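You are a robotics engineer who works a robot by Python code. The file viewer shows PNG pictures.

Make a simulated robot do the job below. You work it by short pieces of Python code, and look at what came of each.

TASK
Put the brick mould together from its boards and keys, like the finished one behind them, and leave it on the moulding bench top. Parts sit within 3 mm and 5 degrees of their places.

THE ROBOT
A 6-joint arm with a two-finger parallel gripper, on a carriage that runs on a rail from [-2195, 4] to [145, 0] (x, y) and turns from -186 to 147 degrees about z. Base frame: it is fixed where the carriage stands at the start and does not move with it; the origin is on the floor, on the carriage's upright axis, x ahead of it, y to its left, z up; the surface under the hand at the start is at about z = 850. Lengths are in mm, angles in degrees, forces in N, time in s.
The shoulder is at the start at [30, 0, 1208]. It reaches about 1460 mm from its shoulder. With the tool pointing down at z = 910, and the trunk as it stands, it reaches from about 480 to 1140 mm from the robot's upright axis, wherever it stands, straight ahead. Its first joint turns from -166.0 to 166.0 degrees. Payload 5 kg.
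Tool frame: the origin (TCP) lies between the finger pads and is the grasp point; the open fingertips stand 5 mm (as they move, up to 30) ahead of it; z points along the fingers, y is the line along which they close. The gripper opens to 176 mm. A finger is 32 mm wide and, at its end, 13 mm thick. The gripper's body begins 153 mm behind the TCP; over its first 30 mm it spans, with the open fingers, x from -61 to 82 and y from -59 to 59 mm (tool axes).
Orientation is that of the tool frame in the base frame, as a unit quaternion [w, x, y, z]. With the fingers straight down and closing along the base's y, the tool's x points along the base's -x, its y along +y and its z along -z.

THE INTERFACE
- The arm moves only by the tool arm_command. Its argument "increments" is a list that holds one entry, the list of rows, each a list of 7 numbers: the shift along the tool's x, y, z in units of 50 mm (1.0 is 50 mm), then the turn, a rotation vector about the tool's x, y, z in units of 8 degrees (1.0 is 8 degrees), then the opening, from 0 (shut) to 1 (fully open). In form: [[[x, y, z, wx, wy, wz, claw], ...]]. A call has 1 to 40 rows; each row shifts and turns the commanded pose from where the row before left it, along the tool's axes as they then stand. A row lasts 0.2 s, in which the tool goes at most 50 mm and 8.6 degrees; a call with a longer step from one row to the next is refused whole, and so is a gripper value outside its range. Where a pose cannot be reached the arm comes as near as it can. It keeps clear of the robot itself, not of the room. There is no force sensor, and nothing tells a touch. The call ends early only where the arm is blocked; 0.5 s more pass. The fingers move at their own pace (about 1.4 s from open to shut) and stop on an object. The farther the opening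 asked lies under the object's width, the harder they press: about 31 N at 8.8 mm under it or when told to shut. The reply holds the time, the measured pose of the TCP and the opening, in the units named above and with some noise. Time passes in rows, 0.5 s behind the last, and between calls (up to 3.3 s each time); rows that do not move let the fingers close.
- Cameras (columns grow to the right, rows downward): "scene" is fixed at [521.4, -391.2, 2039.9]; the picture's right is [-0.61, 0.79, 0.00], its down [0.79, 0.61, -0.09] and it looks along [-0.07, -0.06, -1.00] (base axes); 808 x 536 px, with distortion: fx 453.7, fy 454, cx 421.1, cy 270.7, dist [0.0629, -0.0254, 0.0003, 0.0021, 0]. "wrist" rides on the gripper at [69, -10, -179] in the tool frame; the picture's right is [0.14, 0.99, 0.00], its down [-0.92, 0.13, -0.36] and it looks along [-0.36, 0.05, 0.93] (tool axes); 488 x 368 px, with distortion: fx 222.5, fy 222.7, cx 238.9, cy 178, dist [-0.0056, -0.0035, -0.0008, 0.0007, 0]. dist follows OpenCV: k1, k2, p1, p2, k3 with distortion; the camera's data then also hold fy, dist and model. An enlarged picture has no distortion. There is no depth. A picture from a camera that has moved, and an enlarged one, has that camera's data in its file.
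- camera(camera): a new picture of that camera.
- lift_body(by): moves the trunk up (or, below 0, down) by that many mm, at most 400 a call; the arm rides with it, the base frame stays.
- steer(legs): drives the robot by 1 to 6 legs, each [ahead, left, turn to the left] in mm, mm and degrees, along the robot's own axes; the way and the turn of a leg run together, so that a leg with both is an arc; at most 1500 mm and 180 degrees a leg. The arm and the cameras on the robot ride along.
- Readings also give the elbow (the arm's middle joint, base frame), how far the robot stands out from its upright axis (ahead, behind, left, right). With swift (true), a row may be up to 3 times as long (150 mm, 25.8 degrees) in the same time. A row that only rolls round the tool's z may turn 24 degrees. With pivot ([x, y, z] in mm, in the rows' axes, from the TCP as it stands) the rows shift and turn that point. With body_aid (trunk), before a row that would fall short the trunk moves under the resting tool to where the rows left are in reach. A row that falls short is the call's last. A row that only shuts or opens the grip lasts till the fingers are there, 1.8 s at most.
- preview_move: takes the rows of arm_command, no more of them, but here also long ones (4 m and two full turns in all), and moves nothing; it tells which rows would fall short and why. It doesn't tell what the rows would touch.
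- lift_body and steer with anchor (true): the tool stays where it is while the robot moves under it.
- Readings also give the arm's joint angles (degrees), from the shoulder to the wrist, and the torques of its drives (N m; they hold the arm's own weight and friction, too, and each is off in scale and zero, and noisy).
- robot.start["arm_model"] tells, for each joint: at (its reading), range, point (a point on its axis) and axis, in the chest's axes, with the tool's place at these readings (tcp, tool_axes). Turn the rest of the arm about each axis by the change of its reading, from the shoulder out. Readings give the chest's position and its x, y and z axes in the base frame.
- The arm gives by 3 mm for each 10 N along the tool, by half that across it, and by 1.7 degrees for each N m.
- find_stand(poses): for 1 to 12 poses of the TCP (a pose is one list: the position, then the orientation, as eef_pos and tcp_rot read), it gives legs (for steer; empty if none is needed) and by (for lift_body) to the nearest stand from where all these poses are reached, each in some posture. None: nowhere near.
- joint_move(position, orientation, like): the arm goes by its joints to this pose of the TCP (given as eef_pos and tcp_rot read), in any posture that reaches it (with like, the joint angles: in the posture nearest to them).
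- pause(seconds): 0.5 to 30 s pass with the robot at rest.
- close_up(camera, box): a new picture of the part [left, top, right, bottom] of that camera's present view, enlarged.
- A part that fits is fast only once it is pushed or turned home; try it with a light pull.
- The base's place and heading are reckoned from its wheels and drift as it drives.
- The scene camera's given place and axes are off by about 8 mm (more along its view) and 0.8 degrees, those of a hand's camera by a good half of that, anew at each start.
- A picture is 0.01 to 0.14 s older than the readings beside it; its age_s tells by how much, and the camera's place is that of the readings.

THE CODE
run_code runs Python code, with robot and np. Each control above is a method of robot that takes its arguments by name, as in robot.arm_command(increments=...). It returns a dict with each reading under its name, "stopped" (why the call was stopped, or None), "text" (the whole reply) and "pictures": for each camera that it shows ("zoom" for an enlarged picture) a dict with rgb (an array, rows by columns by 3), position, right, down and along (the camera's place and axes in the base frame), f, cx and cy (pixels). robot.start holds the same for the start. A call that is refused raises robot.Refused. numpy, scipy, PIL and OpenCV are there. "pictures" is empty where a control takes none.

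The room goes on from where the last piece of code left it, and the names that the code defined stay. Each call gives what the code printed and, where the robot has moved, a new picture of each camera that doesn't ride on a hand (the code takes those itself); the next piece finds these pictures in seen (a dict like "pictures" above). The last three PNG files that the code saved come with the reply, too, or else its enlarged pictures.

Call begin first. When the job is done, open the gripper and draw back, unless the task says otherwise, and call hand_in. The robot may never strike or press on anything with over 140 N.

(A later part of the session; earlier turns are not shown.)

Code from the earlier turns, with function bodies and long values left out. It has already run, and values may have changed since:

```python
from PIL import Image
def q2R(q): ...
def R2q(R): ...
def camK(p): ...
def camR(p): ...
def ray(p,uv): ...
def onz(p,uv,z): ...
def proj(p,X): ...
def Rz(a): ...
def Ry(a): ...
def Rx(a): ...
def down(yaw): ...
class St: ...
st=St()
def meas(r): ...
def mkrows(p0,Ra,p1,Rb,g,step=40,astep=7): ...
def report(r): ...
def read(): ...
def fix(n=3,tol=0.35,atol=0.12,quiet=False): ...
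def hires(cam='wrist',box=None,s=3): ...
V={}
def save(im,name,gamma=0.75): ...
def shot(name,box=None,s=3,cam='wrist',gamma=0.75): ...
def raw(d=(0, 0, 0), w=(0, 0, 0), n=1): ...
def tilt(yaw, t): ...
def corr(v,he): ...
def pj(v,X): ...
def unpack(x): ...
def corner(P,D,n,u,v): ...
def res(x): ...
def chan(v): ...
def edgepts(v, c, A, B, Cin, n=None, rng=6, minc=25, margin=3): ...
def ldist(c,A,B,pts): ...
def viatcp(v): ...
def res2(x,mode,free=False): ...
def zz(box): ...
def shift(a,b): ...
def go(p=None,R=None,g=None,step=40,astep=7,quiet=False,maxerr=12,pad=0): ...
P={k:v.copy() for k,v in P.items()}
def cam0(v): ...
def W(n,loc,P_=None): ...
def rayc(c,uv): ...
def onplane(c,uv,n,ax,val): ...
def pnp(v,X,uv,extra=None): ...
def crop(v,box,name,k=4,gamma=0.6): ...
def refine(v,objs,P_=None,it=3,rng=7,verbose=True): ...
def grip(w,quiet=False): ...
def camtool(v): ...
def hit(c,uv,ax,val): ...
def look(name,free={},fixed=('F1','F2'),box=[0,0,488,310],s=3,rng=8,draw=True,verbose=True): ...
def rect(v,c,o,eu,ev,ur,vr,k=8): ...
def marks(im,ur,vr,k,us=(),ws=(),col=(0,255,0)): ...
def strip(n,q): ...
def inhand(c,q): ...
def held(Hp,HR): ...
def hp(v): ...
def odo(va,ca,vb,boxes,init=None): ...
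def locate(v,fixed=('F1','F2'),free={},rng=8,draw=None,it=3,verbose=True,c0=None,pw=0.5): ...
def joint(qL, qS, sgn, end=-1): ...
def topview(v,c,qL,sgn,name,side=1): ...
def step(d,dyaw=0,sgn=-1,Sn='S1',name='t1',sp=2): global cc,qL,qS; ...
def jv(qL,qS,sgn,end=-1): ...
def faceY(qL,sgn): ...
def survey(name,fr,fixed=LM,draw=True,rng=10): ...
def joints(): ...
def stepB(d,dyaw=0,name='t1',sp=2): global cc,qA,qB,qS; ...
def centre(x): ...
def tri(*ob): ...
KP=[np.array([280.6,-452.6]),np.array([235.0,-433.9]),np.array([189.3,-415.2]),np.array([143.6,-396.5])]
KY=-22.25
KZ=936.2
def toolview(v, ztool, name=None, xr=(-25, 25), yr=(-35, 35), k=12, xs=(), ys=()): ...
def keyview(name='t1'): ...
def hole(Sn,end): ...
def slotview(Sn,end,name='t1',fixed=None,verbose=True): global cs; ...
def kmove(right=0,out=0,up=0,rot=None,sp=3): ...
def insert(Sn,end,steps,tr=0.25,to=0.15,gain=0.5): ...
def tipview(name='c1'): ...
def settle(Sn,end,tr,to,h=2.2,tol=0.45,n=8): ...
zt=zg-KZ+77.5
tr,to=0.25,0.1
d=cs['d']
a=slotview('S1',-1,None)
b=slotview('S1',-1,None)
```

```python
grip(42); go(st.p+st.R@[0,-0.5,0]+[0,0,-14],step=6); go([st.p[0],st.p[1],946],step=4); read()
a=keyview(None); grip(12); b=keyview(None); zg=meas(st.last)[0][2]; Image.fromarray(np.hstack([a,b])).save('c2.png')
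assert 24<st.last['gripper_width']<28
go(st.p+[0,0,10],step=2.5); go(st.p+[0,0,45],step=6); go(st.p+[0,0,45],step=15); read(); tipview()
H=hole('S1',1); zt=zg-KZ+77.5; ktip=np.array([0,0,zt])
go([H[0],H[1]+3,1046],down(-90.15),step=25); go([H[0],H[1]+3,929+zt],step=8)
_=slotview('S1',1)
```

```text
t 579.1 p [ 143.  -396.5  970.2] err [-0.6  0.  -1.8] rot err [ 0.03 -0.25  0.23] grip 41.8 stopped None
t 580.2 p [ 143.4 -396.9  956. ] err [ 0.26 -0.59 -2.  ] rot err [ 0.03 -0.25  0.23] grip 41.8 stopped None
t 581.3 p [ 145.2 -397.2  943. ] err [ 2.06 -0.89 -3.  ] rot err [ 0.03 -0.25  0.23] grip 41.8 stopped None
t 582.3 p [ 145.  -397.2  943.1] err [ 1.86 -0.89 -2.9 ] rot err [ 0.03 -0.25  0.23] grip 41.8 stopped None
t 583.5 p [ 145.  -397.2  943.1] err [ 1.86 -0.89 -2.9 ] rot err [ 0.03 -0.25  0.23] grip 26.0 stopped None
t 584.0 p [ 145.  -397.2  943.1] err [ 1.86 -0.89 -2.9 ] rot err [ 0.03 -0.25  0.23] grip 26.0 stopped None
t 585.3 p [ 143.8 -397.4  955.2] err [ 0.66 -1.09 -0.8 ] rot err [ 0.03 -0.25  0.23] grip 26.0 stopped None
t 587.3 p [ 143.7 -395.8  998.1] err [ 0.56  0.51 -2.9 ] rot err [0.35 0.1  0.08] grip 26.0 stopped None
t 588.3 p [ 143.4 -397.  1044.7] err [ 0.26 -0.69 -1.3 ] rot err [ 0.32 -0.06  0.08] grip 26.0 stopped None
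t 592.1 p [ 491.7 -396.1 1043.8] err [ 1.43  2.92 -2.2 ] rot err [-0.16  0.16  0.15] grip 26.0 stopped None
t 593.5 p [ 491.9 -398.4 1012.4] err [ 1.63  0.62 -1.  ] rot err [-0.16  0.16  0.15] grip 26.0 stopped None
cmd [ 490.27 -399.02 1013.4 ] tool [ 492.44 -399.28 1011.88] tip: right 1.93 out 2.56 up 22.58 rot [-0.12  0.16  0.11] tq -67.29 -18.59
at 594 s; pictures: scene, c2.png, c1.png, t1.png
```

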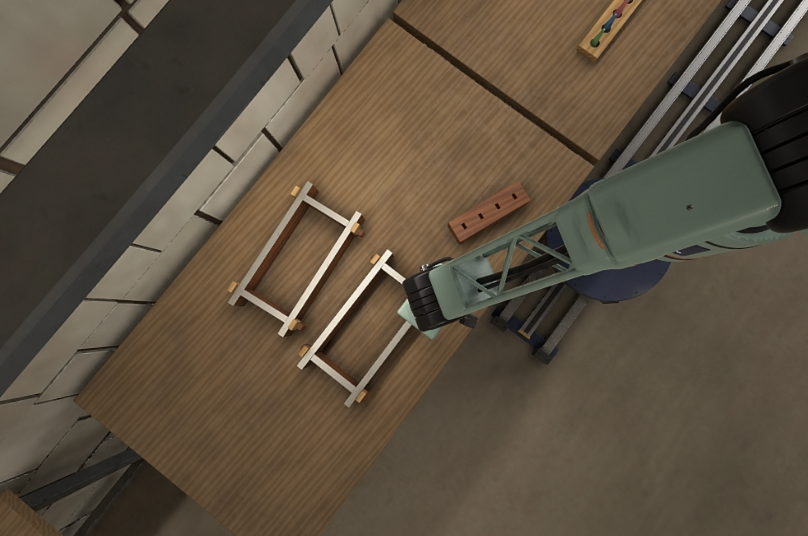

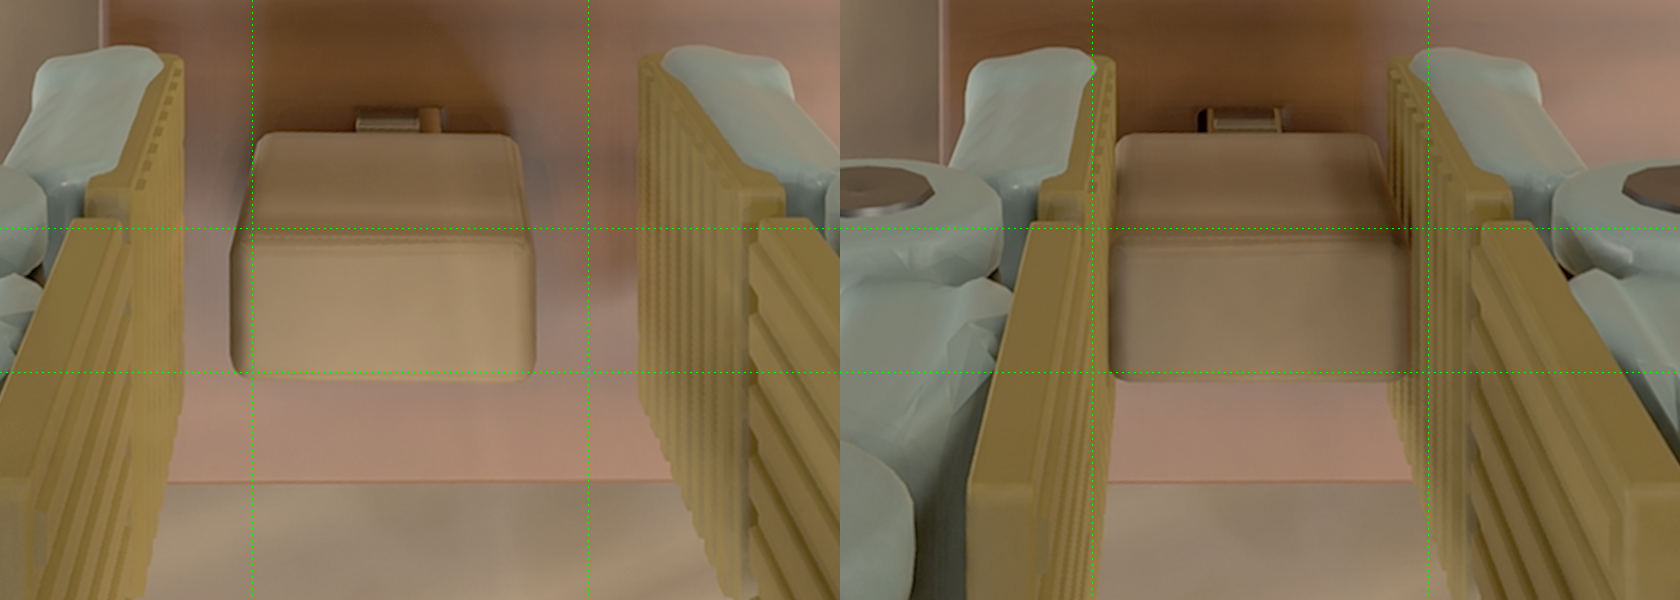

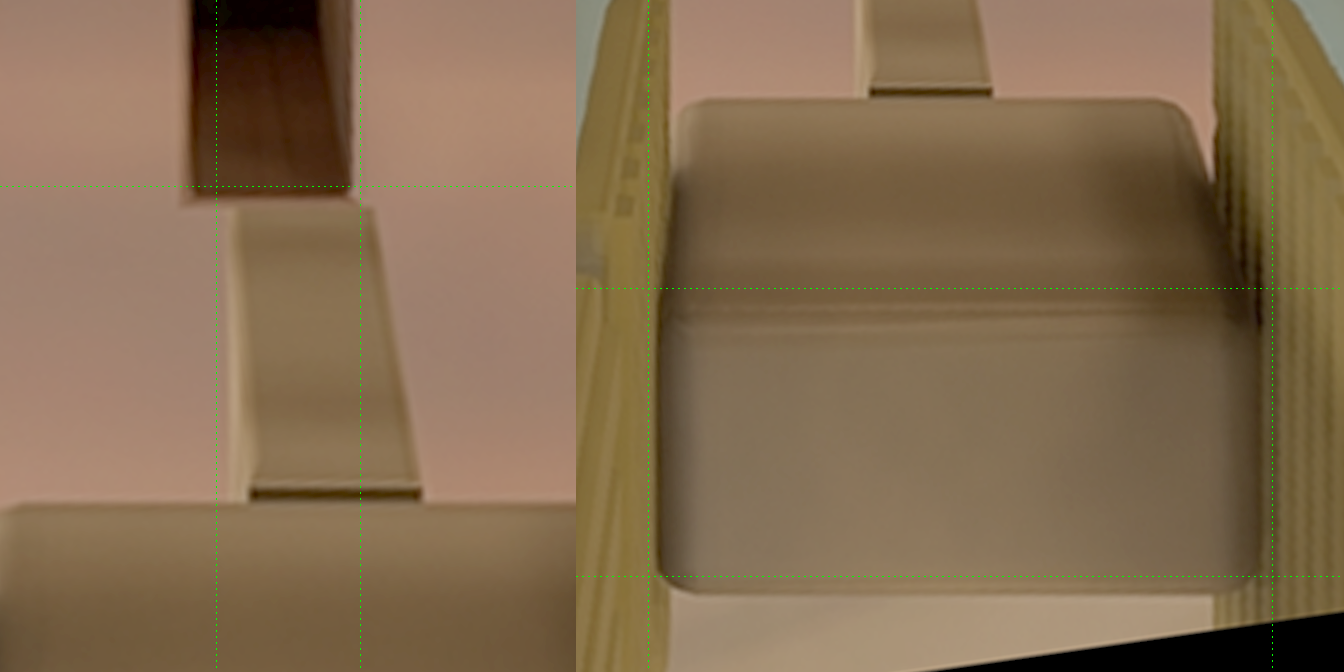

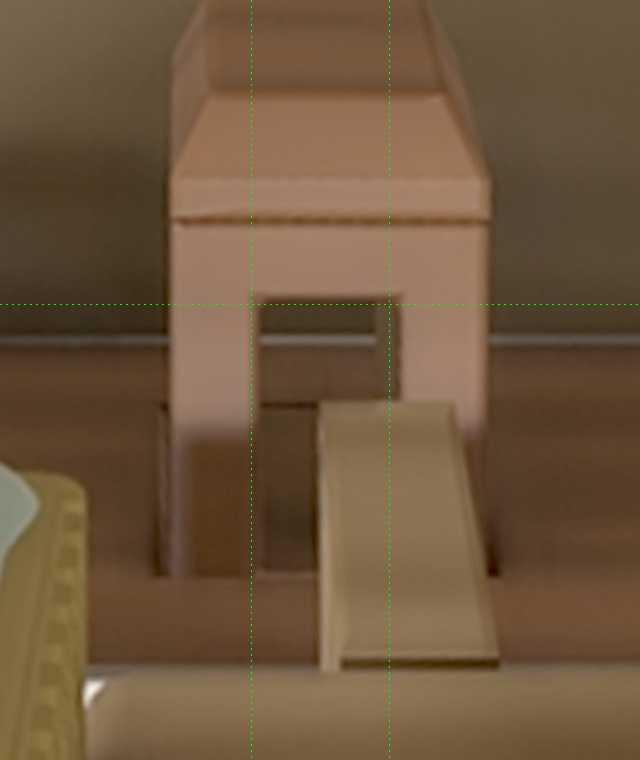

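```python
ktip=np.array([-0.9,0.55,zt]); tr,to=0.5,0.35
kmove(-1.3,-0.3,-10,rot=[0.1,0.25,-0.1]); a=slotview('S1',1,None)
d=cs['d']; kmove(0.6*(tr-d[0]),0.6*(to-d[1]),-(d[2]-6.5)); b=slotview('S1',1)
print(settle('S1',1,tr,to))
```

```text
cmd [ 489.34 -399.46 1003.4 ] tool [ 490.49 -398.62 1000.07] tip: right 0.52 out 2.37 up 10.77 rot [-0.08  0.16  0.13] tq -66.48 -17.22
cmd [ 489.32 -400.68  999.13] tool [ 490.62 -400.26  996.66] tip: right 0.66 out 0.67 up 7.36 rot [-0.12  0.16  0.11] tq -66.87 -17.12
cmd [ 489.23 -400.85  997.93] tool [ 490.57 -400.32  995.61] tip: right 0.62 out 0.65 up 6.31 rot [-0.1   0.16  0.13] tq -66.85 -16.89
cmd [ 489.17 -401.02  996.73] tool [ 489.91 -400.96  994.4 ] tip: right -0.06 out 0.02 up 5.10 rot [-0.1   0.17  0.12] tq -66.85 -17.14
cmd [ 489.47 -400.84  995.53] tool [ 489.9  -400.92  993.01] tip: right -0.06 out 0.03 up 3.71 rot [-0.11  0.16  0.11] tq -66.07 -17.57
cmd [ 489.78 -400.66  994.33] tool [ 489.9  -400.97  992.05] tip: right -0.07 out 0.01 up 2.75 rot [-0.09  0.17  0.12] tq -67.04 -16.56
cmd [ 490.09 -400.48  995.53] tool [ 490.67 -400.34  992.98] tip: right 0.71 out 0.61 up 3.68 rot [-0.12  0.17  0.12] tq -68.19 -17.46
cmd [ 489.98 -400.62  994.33] tool [ 491.48 -399.78  991.93] tip: right 1.52 out 1.16 up 2.63 rot [-0.12  0.16  0.11] tq -66.16 -17.57
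cmd [ 489.42 -401.06  995.53] tool [ 489.79 -399.39  993.19] tip: right -0.16 out 1.57 up 3.89 rot [-0.11  0.16  0.12] tq -65.77 -17.32
cmd [ 489.78 -401.73  994.33] tool [ 489.6  -400.72  991.77] tip: right -0.36 out 0.21 up 2.47 rot [-0.13  0.16  0.11] tq -66.19 -17.26
False
at 605 s; pictures: scene, t1.png
```

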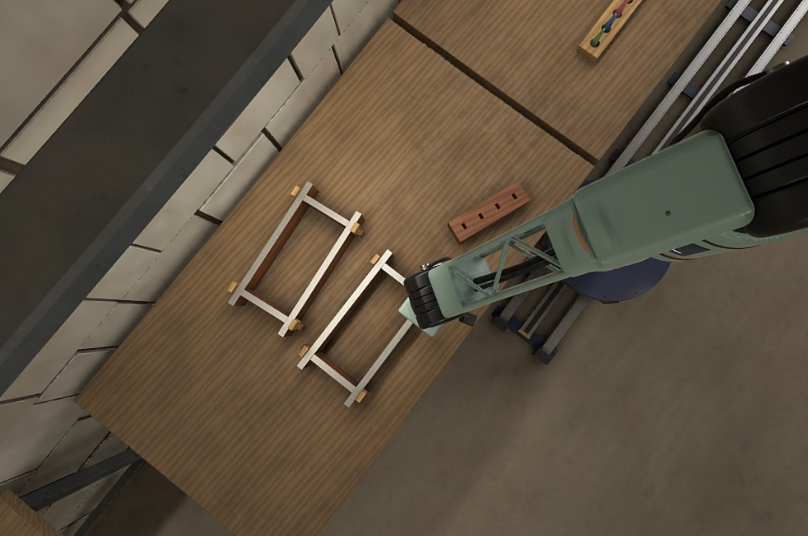

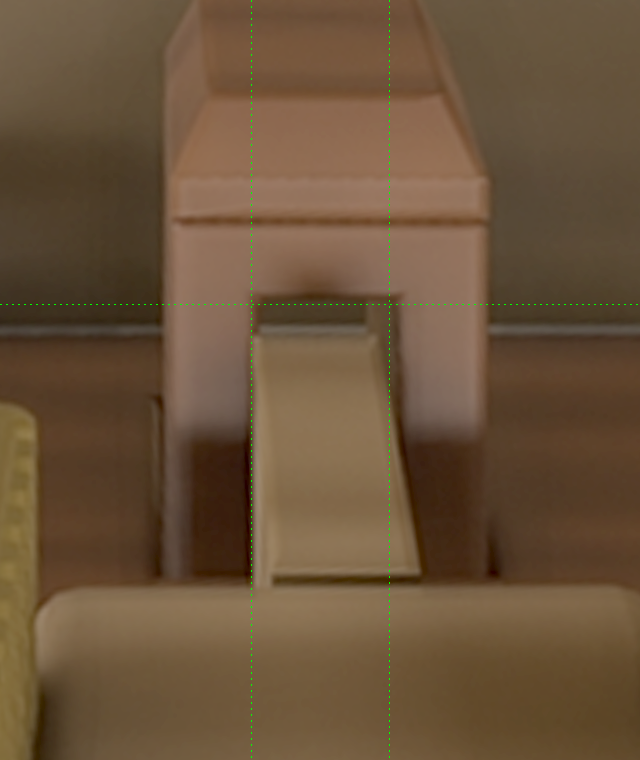

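```python
kmove(0,0.4,-1.5); _=slotview('S1',1,None)
insert('S1',1,[2,3,4,5],tr,to,gain=0.25)
```

```text
cmd [ 489.78 -401.33  992.83] tool [ 489.92 -399.41  989.67] tip: right -0.04 out 1.56 up 0.37 rot [-0.1   0.16  0.12] tq -65.91 -16.46
cmd [ 489.91 -401.63  990.83] tool [ 489.67 -400.78  988.85] tip: right -0.24 out 0.17 up -0.45 rot [-0.11  0.13  0.12] tq -66.19 -18.25
cmd [ 490.1  -401.59  987.83] tool [ 490.55 -400.99  984.27] tip: right 0.58 out 0.04 up -5.03 rot [-0.06  0.17  0.11] tq -67.26 -17.63
cmd [ 490.08 -401.51  983.83] tool [ 490.53 -400.95  980.75] tip: right 0.56 out 0.01 up -8.55 rot [-0.11  0.18  0.11] tq -67.21 -16.06
cmd [ 490.06 -401.43  978.83] tool [ 490.91 -401.    976.07] tip: right 0.97 out -0.03 up -13.23 rot [-0.1   0.15  0.08] tq -68.23 -15.94
at 611 s; pictures: scene, t1.png
```

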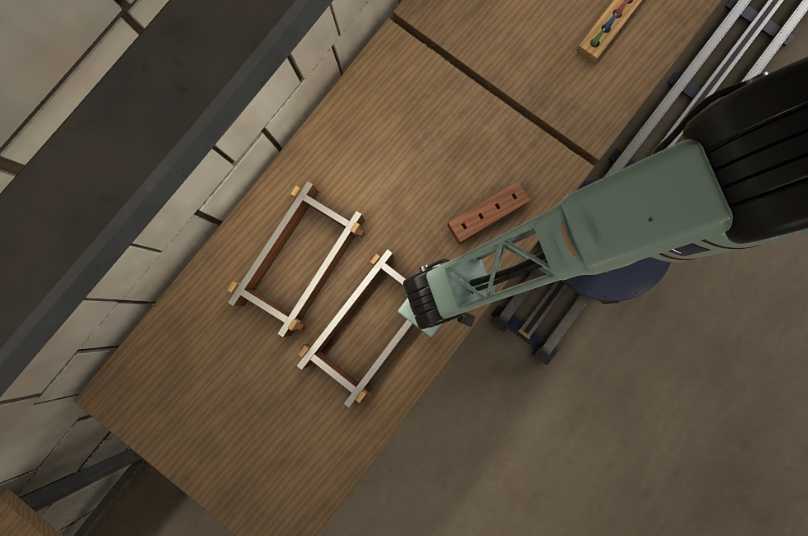

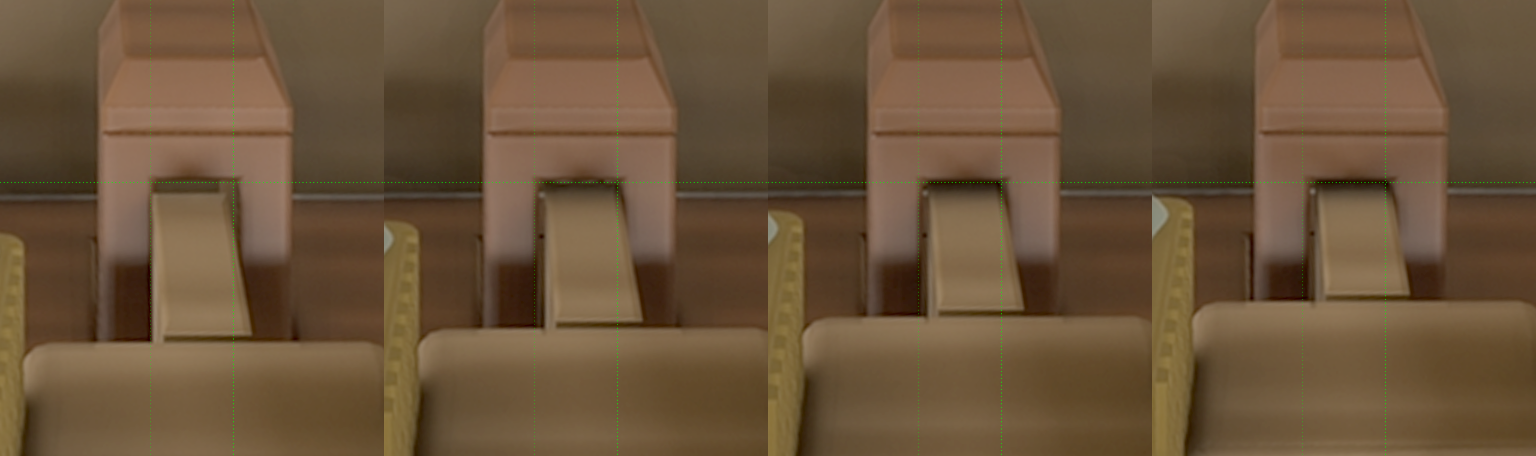

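```python
insert('S1',1,[7,6,5,4.5],0.5,0.3,gain=0.3)
grip(37); go(st.p+[0,0,40],step=8); go(st.p+[0,0,60],step=20); grip(176)
go([400,-540,1080],down(0)); go([380,-600,1060],tilt(0,45)); go([380,-620,990],step=15); read(); read(); print(st.last['joint angles']); shot('h1',[150,60,400,260],s=5.8)
```

```text
cmd [ 489.92 -401.33  971.83] tool [ 490.53 -400.42  968.87] tip: right 0.62 out 0.44 up -20.43 rot [-0.18  0.13  0.1 ] tq -67.56 -16.91
cmd [ 489.89 -401.37  965.83] tool [ 491.15 -400.6   964.02] tip: right 0.84 out 0.73 up -25.28 rot [0.15 0.41 0.14] tq -68.75 -16.57
cmd [ 489.79 -401.5   960.83] tool [ 490.24 -400.24  959.2 ] tip: right -0.10 out 1.11 up -30.10 rot [0.16 0.43 0.02] tq -68.13 -16.02
cmd [ 489.97 -401.74  956.33] tool [ 490.41 -400.74  954.54] tip: right 0.08 out 0.63 up -34.76 rot [0.17 0.42 0.05] tq -67.54 -15.6
t 617.2 p [ 490.3 -400.8  955. ] err [ 0.33  0.94 -1.33] rot err [ 0.14 -0.01  0.25] grip 36.7 stopped None
t 618.7 p [ 491.6 -400.   993.5] err [ 1.63  1.74 -2.83] rot err [ 0.14 -0.01  0.25] grip 36.7 stopped None
t 619.9 p [ 490.9 -401.1 1054.2] err [ 0.93  0.64 -2.13] rot err [ 0.14 -0.01  0.25] grip 36.7 stopped None
t 621.7 p [ 490.7 -401.1 1054.1] err [ 0.73  0.64 -2.23] rot err [ 0.14 -0.01  0.25] grip 176.2 stopped None
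t 624.7 p [ 398.8 -539.9 1079.3] err [-1.2  0.1 -0.7] rot err [ 0.11 -0.11  0.46] grip 176.2 stopped None
t 626.5 p [ 381.  -598.2 1060.5] err [1.  1.8 0.5] rot err [-0.09  0.23  0.21] grip 176.2 stopped None
t 627.9 p [ 380.9 -620.   987.3] err [ 0.9  0.  -2.7] rot err [ 0.17 -0.03  0.19] grip 176.2 stopped None
[65.9, 43.1, 0.0, 117.1, 92.4, 40.2, -151.3]
at 629 s; pictures: scene, t1.png, h1.png
```

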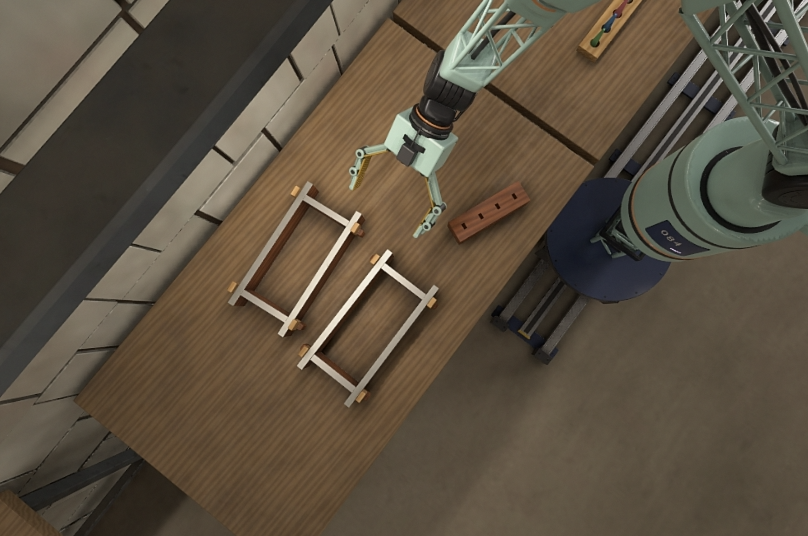

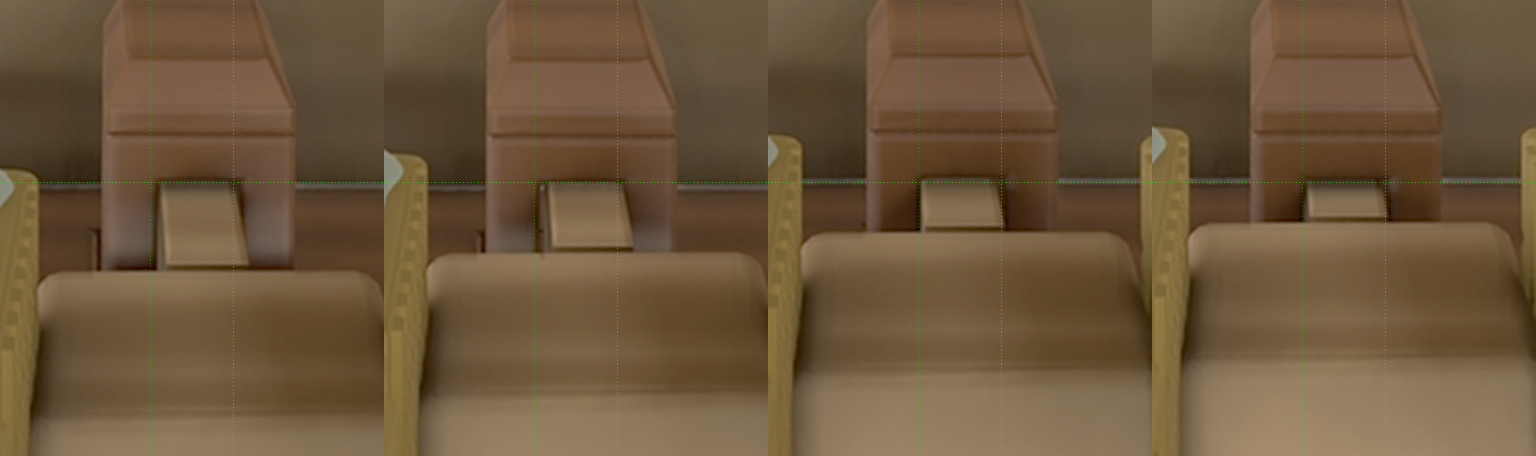

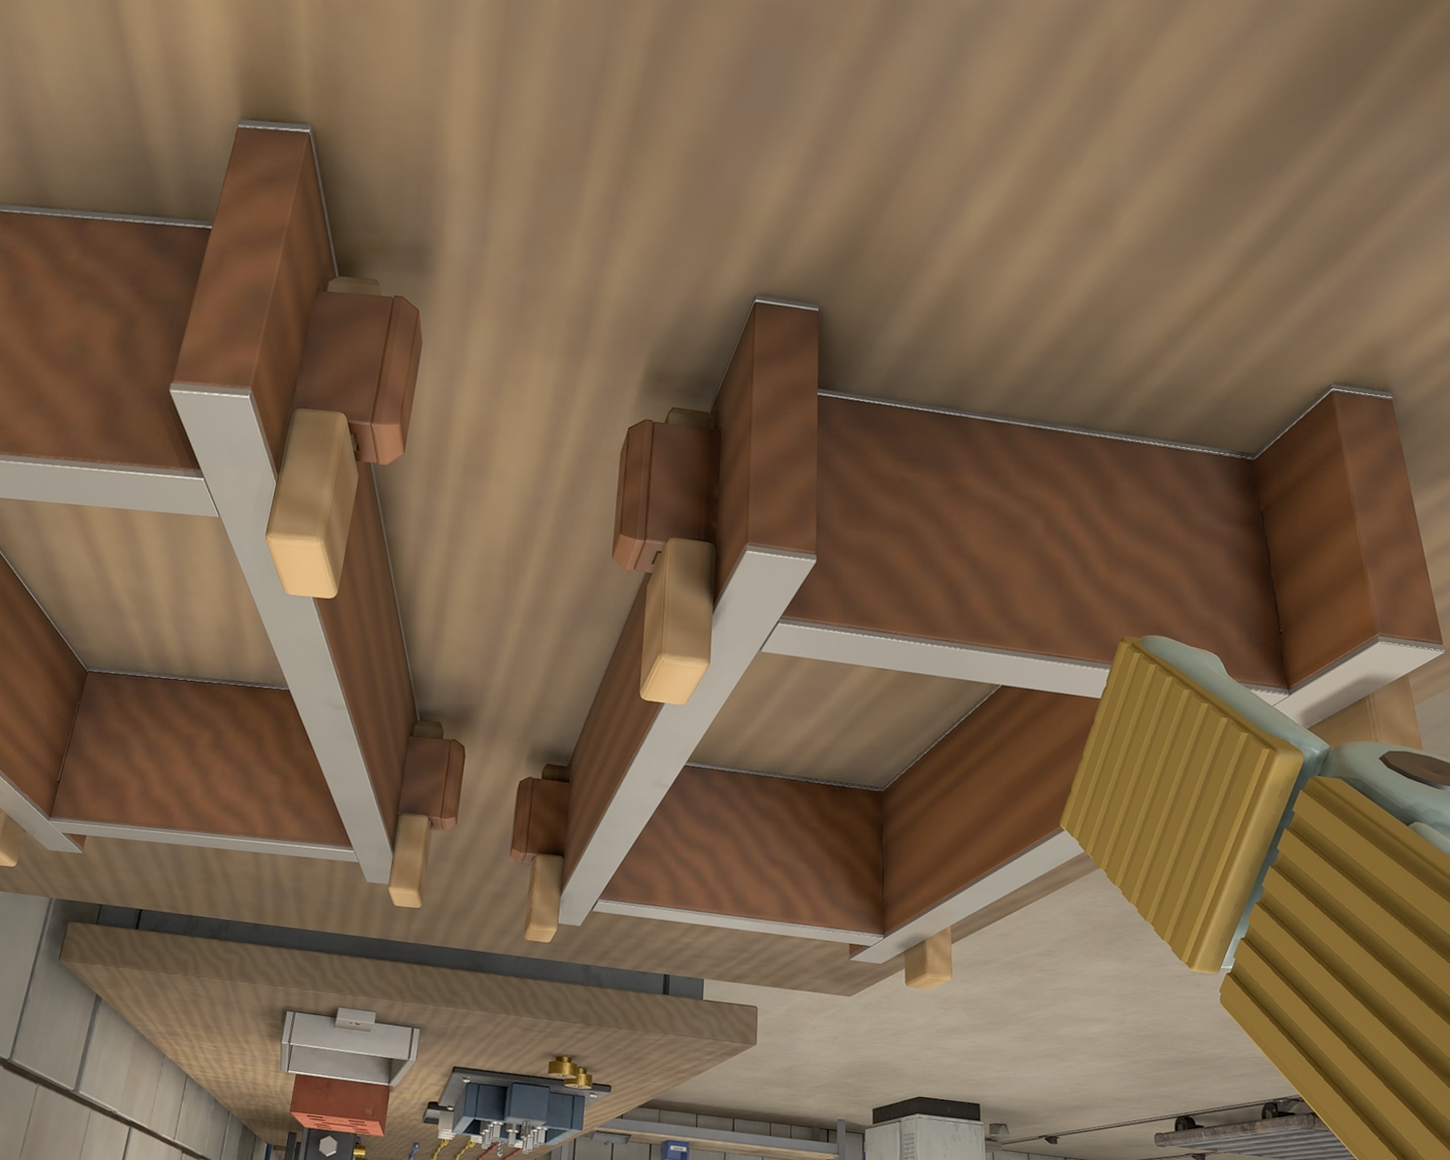

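```python
def sideim(v,c,Ln,Sn,side,dx,k=8):
    R=Rz(P[Ln][2]); u=(R[:,0]@np.r_[P[Sn][:2]-P[Ln][:2],0]); o=W(Ln,[u+dx,0,0])[0]
    ur=(-2,36); vr=(-72,24)
    return marks(rect(v,c,o,R[:,1]*side,[0,0,1],ur,vr,k),ur,vr,k,(8,),(15,-15,-52.5,-61))
v=V['h1']; c,o=locate(v,('F1','SFa','SFb'),{n:P[n] for n in('LA','S1','S2','LB')}); 
for n in('S1','S2'): P[n][0]=o[n][0]
Image.fromarray(np.hstack([sideim(v,c,'F1','SFa',1,-13),sideim(v,c,'LA','S1',-1,-13),sideim(v,c,'F1','SFa',1,-3),sideim(v,c,'LA','S1',-1,-3)])).save('c1.png')
Image.fromarray(np.hstack([sideim(v,c,'F1','SFb',1,-13),sideim(v,c,'LA','S2',-1,-13),sideim(v,c,'F1','SFb',1,-3),sideim(v,c,'LA','S2',-1,-3)])).save('c2.png')
```

```text
cam [ 0.43 -0.25 -0.37 -0.13 -0.15 -0.18] cost 7.11 tool [ 380.75 -620.08  987.82] rot [-0.15  0.18  0.1 ]
   F1  [60, 4, 46, 10] bias 0.36
   SFa  [27, 25] bias 0.4
   SFb  [37, 38] bias 1.21
   LA [ 629.05 -562.36   -0.1 ] [39, 4, 51, 8] bias -0.01
   S1 [ 488.97 -488.75   90.02] [45, 47, 4] bias 0.47
   S2 [ 767.06 -490.01   90.78] [34, 36] bias 1.65
   LB [ 629.22 -416.69    0.01] [36, 5, 29, 7] bias -0.04
at 629 s; pictures: c1.png, c2.png
```

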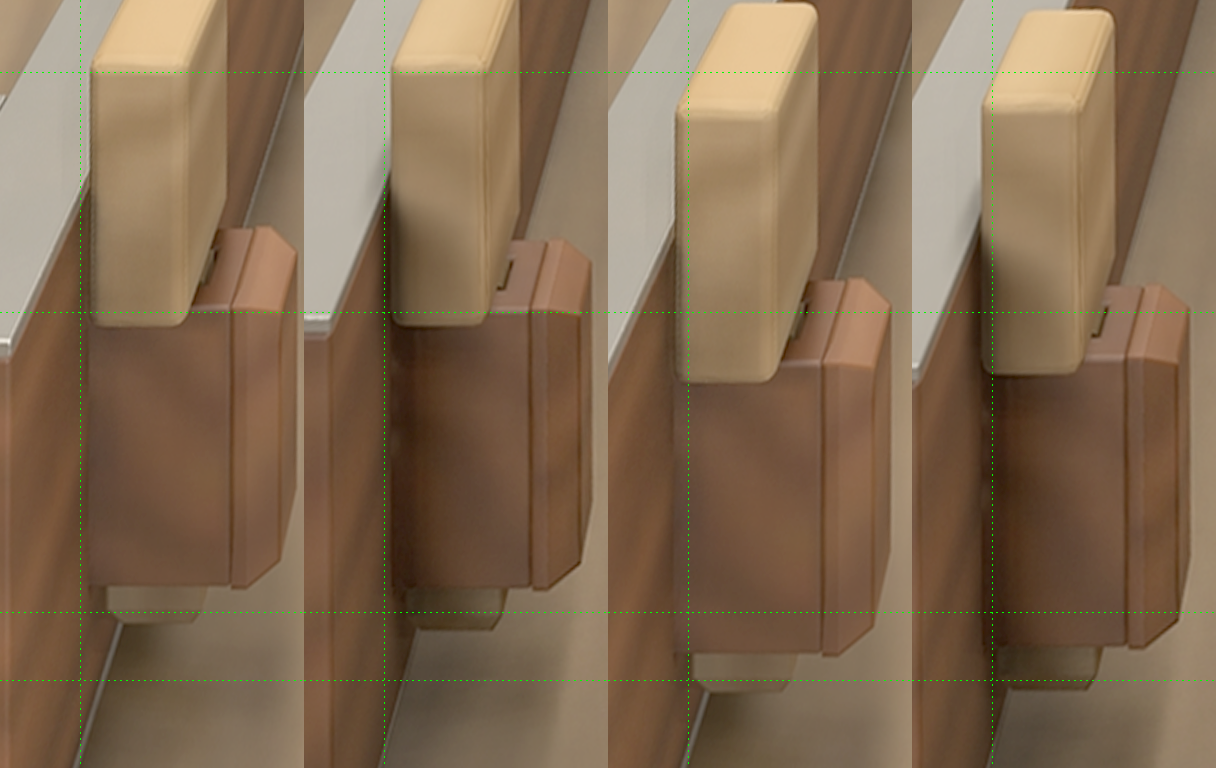

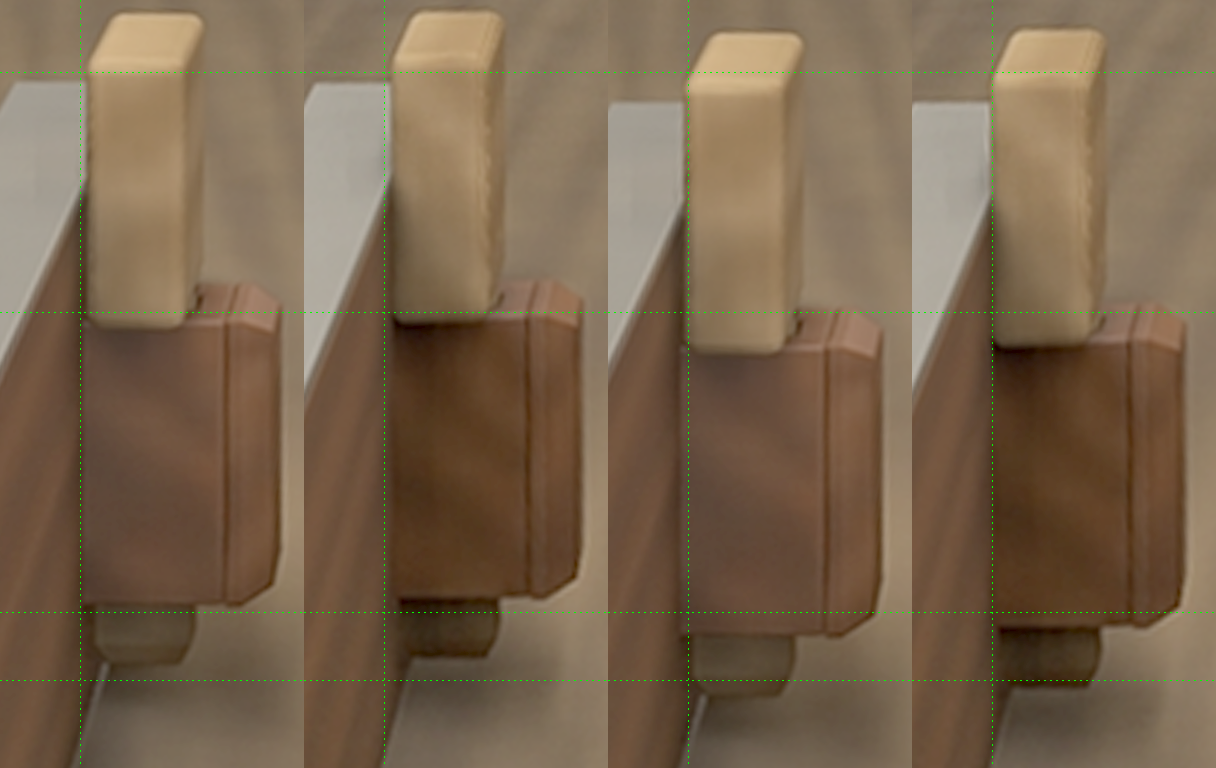

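```python
go([380,-620,1065],step=20); go([450,-480,1080],down(0)); go([600,-490,1090]); P['S1'][0]=490; P['S2'][0]=770.5
c=survey('h2',['LA','S1','S2','LB'],draw=False); print(centre(490),centre(770))
for n in('S1','S2'): P[n][1]=centre(P[n][0])[0]
grip(0)
def tz():
    read(); v=hires('wrist',[0,0,488,310],3); V['cur']=v; c,_=locate(v,('LA','LB','S1','S2'),verbose=False); return c['toolp']
def press(Sn,end,yaw,over=4.5):
    H=hole(Sn,end); go([H[0],H[1],1010],down(yaw),step=25); go([H[0],H[1],976],step=8)
    t=tz(); off=t-st.p; go([H[0]-off[0],H[1]-off[1],971-off[2]],step=2,quiet=True)
    for i in range(9):
        t=tz(); lag=t[2]-st.p[2]-off[2]; print('  cmd z %.1f true'%st.p[2],t-[H[0],H[1],0],'lag %.1f'%lag,st.last['joint torques'][1])
        if lag>over or t[2]<958: break
        go(st.p+[0,0,-2],step=1,quiet=True)
    go(st.p+[0,0,12],step=3,quiet=True); go(st.p+[0,0,40],step=15)
go([500,-430,1040],down(-60)); press('S1',1,-90); save(V['cur'],'cur')
```

```text
t 630.1 p [ 382.  -619.6 1063.6] err [ 2.   0.4 -1.4] rot err [-0.04  0.44  0.11] grip 176.2 stopped None
t 632.0 p [ 453.2 -481.5 1078.6] err [ 3.2 -1.5 -1.4] rot err [-0.23  0.23 -0.11] grip 176.2 stopped None
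t 633.4 p [ 598.2 -491.2 1089.8] err [-1.8 -1.2 -0.2] rot err [0.11 0.46 0.  ] grip 176.2 stopped None
cam [ 0.11  0.4   1.28 -0.03 -0.02 -0.05] cost 1.77 tool [ 599.41 -491.26 1088.78] rot [-0.04  0.2  -0.19]
   F1  [50, 6, 48] bias 0.05
   F2  [40, 47] bias 0.2
   SFa  [36] bias 0.95
   SFb  [11, 9] bias 0.25
   LA [ 630.42 -562.49   -0.11] [80, 6, 76, 6] bias -0.24
   S1 [ 490.35 -489.52   89.88] [34, 35] bias 0.04
   S2 [ 770.74 -489.97   89.83] [26, 26] bias 0.3
   LB [ 631.05 -416.64   -0.03] [73, 6, 77, 6] bias 0.09
(np.float64(-489.395104418307), np.float64(145.65688700055813)) (np.float64(-489.7292406120566), np.float64(146.04993444438702))
t 636.2 p [ 598.5 -491.4 1089.9] err [-1.5 -1.4 -0.1] rot err [ 0.    0.23 -0.23] grip 0.0 stopped None
t 638.6 p [ 501.7 -427.4 1039. ] err [ 1.7  2.6 -1. ] rot err [ 0.11  0.2  -0.  ] grip 0.0 stopped None
t 640.0 p [ 492.7 -400.9 1007.2] err [ 2.16  1.   -2.8 ] rot err [-0.24  0.08  0.16] grip 0.0 stopped None
t 641.5 p [ 492.3 -400.9  975.1] err [ 1.76  1.   -0.9 ] rot err [-0.08  0.24  0.32] grip 0.0 stopped None
  cmd z 973.1 true [ -0.32   0.14 971.39] lag 0.4 -66.36
  cmd z 971.1 true [ -0.13   0.01 968.2 ] lag -0.8 -67.91
  cmd z 969.1 true [ -0.94  -0.58 966.26] lag -0.7 -68.72
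  cmd z 967.1 true [ -0.06  -0.09 965.13] lag 0.1 -68.01
  cmd z 965.1 true [ -0.1    0.02 963.31] lag 0.3 -66.55
  cmd z 963.1 true [ -0.07   0.05 963.28] lag 2.3 -64.19
  cmd z 961.1 true [  0.04   0.05 963.19] lag 4.2 -60.72
  cmd z 959.1 true [ -0.24   0.14 963.01] lag 6.0 -55.47
t 653.3 p [ 490.4 -401.4 1010.5] err [ 1.73  0.43 -0.58] rot err [-0.08  0.08  0.32] grip 0.0 stopped None
at 653 s; pictures: scene, cur.png
```

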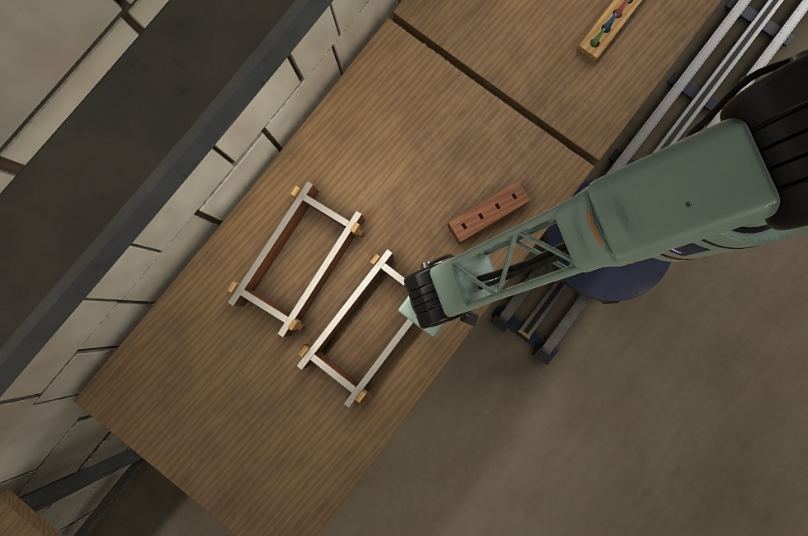

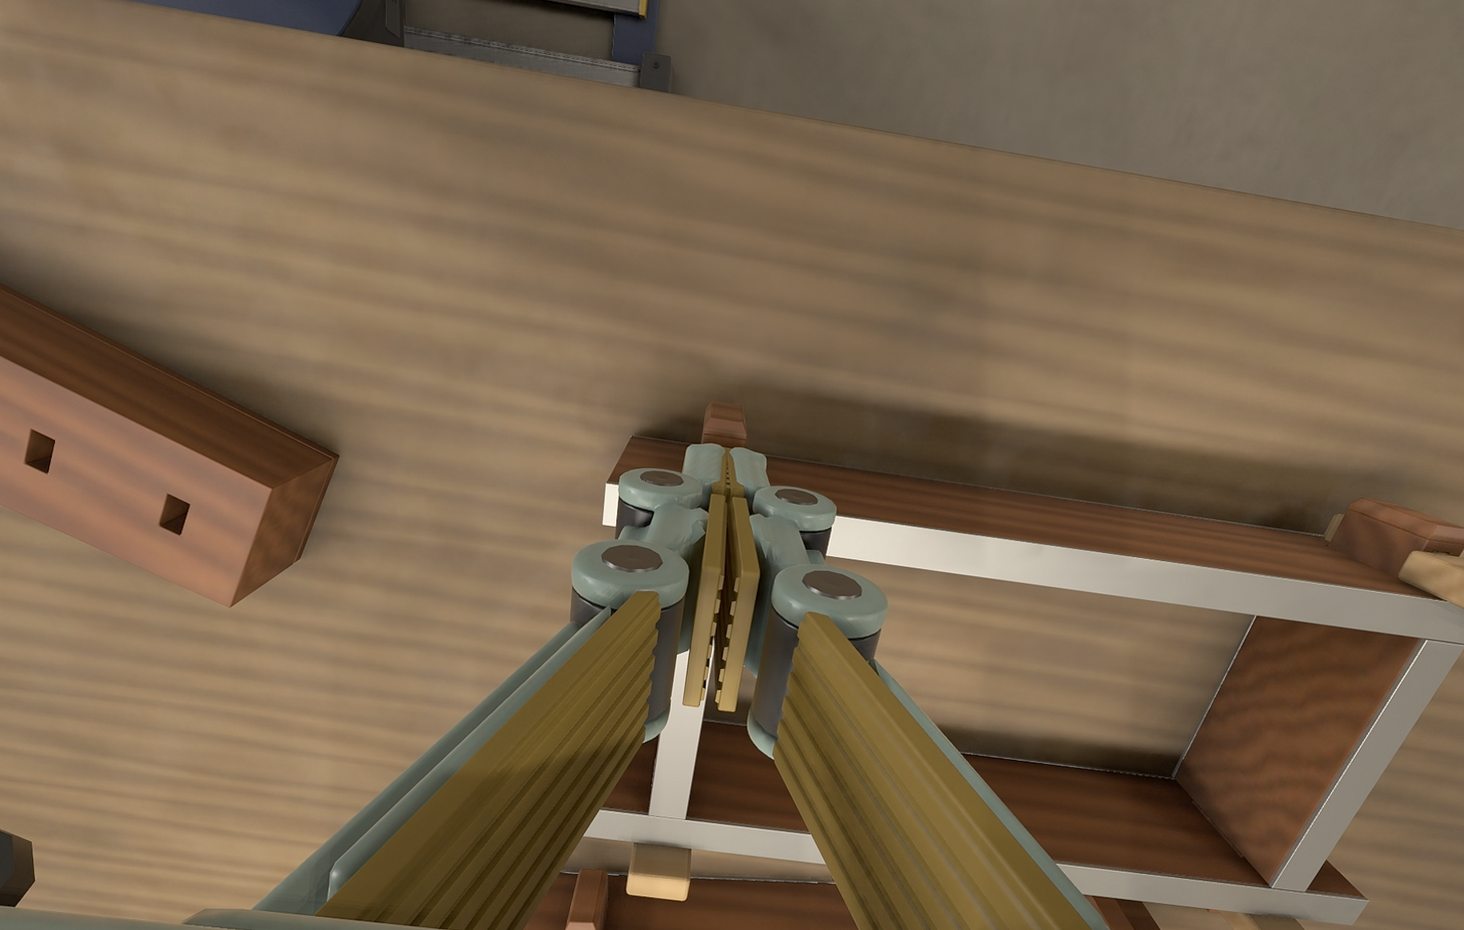

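```python
press('S2',1,-90,over=4)
go([700,-480,1030],down(0)); press('S2',-1,90,over=4)
press('S1',-1,90,over=4)
```

```text
t 656.1 p [ 772.8 -400.3 1008.2] err [ 1.8   1.93 -1.8 ] rot err [-0.    0.65  0.32] grip 0.0 stopped None
t 657.7 p [ 773.6 -398.6  974. ] err [ 2.6   3.63 -2.  ] rot err [-0.08  0.24  0.32] grip 0.0 stopped None
  cmd z 973.4 true [ -0.16   0.02 971.39] lag 0.4 -88.22
  cmd z 971.4 true [ -1.09  -0.55 969.81] lag 0.8 -89.07
  cmd z 969.4 true [ -0.93  -0.74 968.14] lag 1.1 -87.51
  cmd z 967.4 true [ -1.01  -0.79 965.28] lag 0.3 -88.54
  cmd z 965.4 true [ -0.92  -0.8  963.85] lag 0.8 -86.52
  cmd z 963.4 true [ -0.92  -0.8  963.8 ] lag 2.8 -83.18
  cmd z 961.4 true [ -0.94  -0.71 963.76] lag 4.8 -78.65
t 668.3 p [ 771.4 -401.6 1011.8] err [ 1.84  2.8  -1.55] rot err [-0.08  0.08  0.32] grip 0.0 stopped None
t 671.2 p [ 701.4 -478.9 1028.3] err [ 1.4  1.1 -1.7] rot err [ 0.11 -0.11  0.23] grip 0.0 stopped None
t 674.3 p [ 768.5 -575.6 1009.1] err [-1.98  1.63 -0.9 ] rot err [0.24 0.41 0.32] grip 0.0 stopped None
t 675.7 p [ 769.8 -575.7  975.3] err [-0.68  1.53 -0.7 ] rot err [0.08 0.24 0.  ] grip 0.0 stopped None
  cmd z 972.5 true [ -0.2   -0.08 970.8 ] lag -0.2 -95.53
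  cmd z 970.5 true [  0.66  -1.1  968.22] lag -0.8 -95.33
  cmd z 968.5 true [  1.46  -0.5  966.94] lag -0.1 -95.65
  cmd z 966.5 true [  1.08  -0.71 964.25] lag -0.8 -94.92
  cmd z 964.5 true [  1.05  -0.7  963.24] lag 0.2 -91.52
  cmd z 962.5 true [  1.09  -0.77 963.13] lag 2.1 -91.02
  cmd z 960.5 true [  1.17  -0.9  963.04] lag 4.0 -85.03
t 686.3 p [ 769.9 -576.7 1010.2] err [-0.63  1.97 -2.29] rot err [0.   0.16 0.08] grip 0.0 stopped None
t 689.1 p [ 492.  -576.2 1007.5] err [ 1.84  0.7  -2.5 ] rot err [ 0.16 -0.32 -0.08] grip 0.0 stopped None
t 690.6 p [ 490.4 -574.7  975. ] err [ 0.24  2.2  -1.  ] rot err [0.   0.16 0.  ] grip 0.0 stopped None
  cmd z 971.9 true [  0.61  -0.2  970.66] lag -0.3 -76.99
  cmd z 969.9 true [  0.36  -0.36 967.65] lag -1.4 -76.75
  cmd z 967.9 true [  0.04  -0.15 965.68] lag -1.3 -76.19
  cmd z 965.9 true [ -0.27   0.   964.1 ] lag -0.9 -75.54
  cmd z 963.9 true [ -0.36   0.06 963.89] lag 0.9 -72.48
  cmd z 961.9 true [ -0.49   0.15 963.72] lag 2.7 -68.12
  cmd z 959.9 true [ -0.41  -0.09 963.47] lag 4.5 -65.82
t 701.3 p [ 488.  -577.3 1009.4] err [-0.8   0.09 -2.54] rot err [0.   0.16 0.  ] grip 0.0 stopped None
at 701 s; pictures: scene, 4080_zoom.png, 4081_zoom.png, 4082_zoom.png
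```

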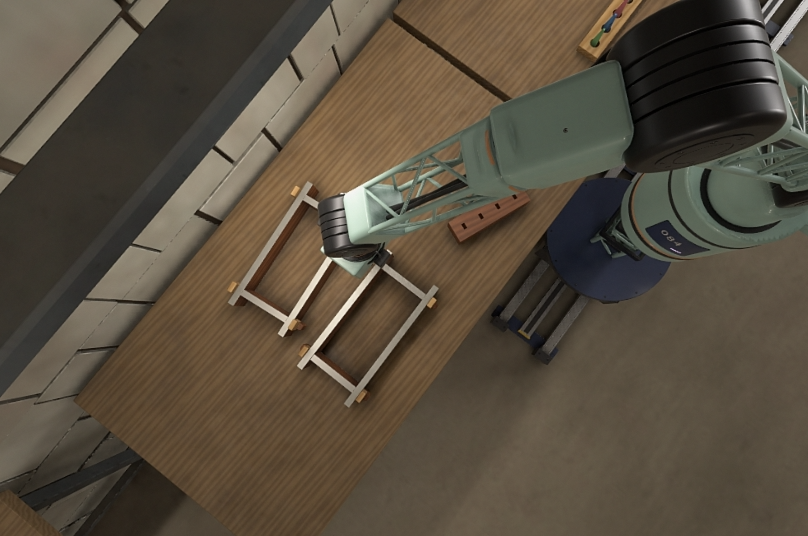

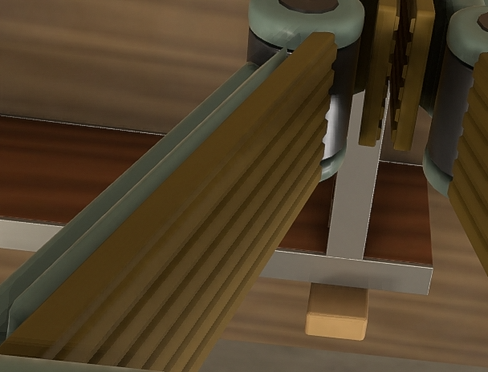

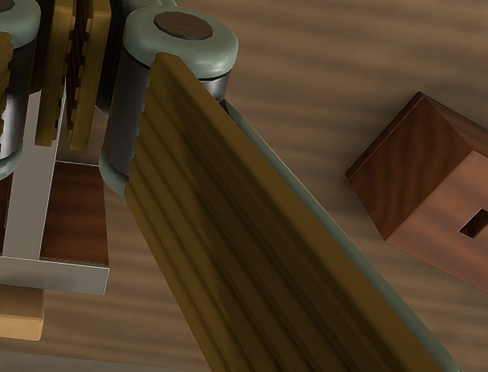

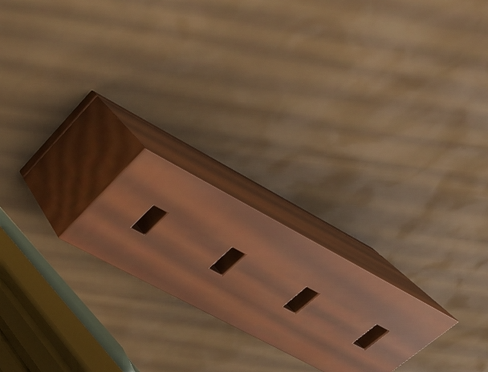

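```python
go(st.p+[0,0,30]); grip(50); q=P['LB']
go([q[0]-1,q[1]-1.3,1040],down(0)); go([q[0]-1,q[1]-1.3,925],step=12); go([q[0]-1,q[1]-1.3,916],step=3)
t=tz(); e=t[1]-(q[1]-0.3); print(t,e)
if abs(e)>0.7: go(st.p-[0,e,0],step=2)
def sc(): return robot.close_up(camera='scene',box=[285,330,420,430])['pictures']['zoom']
def width(name):
    c,o=look(name,{'LA':P['LA'],'LB':P['LB']+[0,dy,0]},('F1',),draw=False,rng=30,verbose=False); print(name,'LA',o['LA'][1:],'LB',o['LB'][1:],'apart %.2f'%(o['LB'][1]-o['LA'][1]))
s0=sc(); grip(8); dy=0; width('p0')
go(st.p+[0,5,0],step=1); dy=4; width('p1'); s1=sc()
go(st.p+[0,-5.5,0],step=1); dy=0; width('p2'); s2=sc()
grip(22); grip(50); go(st.p+[0,0,50],step=10)
save(np.hstack([s0['rgb'][20:460,80:520],s1['rgb'][20:460,80:520],s2['rgb'][20:460,80:520]]),'c1')
```

```text
t 701.9 p [ 489.  -576.3 1037.6] err [ 0.2   1.09 -4.34] rot err [0.08 0.08 0.  ] grip 0.0 stopped None
t 703.3 p [ 489.  -576.1 1037.1] err [ 0.2   1.29 -4.84] rot err [0.   0.16 0.  ] grip 50.3 stopped None
t 706.4 p [ 630.1 -414.6 1037.9] err [ 0.05  3.34 -2.1 ] rot err [-0.46  0.34  0.  ] grip 50.3 stopped None
t 708.8 p [ 629.8 -417.3  924.1] err [-0.25  0.64 -0.9 ] rot err [-0.23  0.11  0.23] grip 50.3 stopped None
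t 709.6 p [ 630.2 -416.7  915.1] err [ 0.15  1.24 -0.9 ] rot err [-0.23  0.11  0.23] grip 50.3 stopped None
[ 630.34 -418.4   914.52] -1.4626655071563732
t 710.6 p [ 631.2 -415.2  915.3] err [ 1.15  1.27 -0.7 ] rot err [-0.23  0.    0.23] grip 50.3 stopped None
t 712.1 p [ 631.2 -415.1  915.2] err [ 1.15  1.37 -0.8 ] rot err [-0.23  0.11  0.  ] grip 16.0 stopped None
p0 LA [-561.98   -0.01] LB [-415.16   -0.  ] apart 146.83
t 714.0 p [ 629.6 -412.   915.7] err [-0.45 -0.53 -0.3 ] rot err [-0.46  0.11  0.11] grip 16.0 stopped None
p1 LA [-558.8     0.21] LB [-411.42    0.13] apart 147.38
t 716.1 p [ 630.6 -415.5  914.9] err [ 0.55  1.47 -1.1 ] rot err [0.   0.23 0.11] grip 16.0 stopped None
p2 LA [-561.39    0.18] LB [-415.57    0.14] apart 145.81
t 717.9 p [ 629.9 -417.3  916.3] err [-0.15 -0.33  0.3 ] rot err [-0.11  0.23  0.11] grip 21.7 stopped None
t 719.2 p [ 629.9 -417.3  916.3] err [-0.15 -0.33  0.3 ] rot err [-0.11  0.23  0.11] grip 49.5 stopped None
t 720.7 p [ 630.4 -416.8  964.9] err [ 0.35  0.17 -1.1 ] rot err [-0.11  0.23  0.11] grip 49.5 stopped None
at 721 s; pictures: scene, c1.png
```

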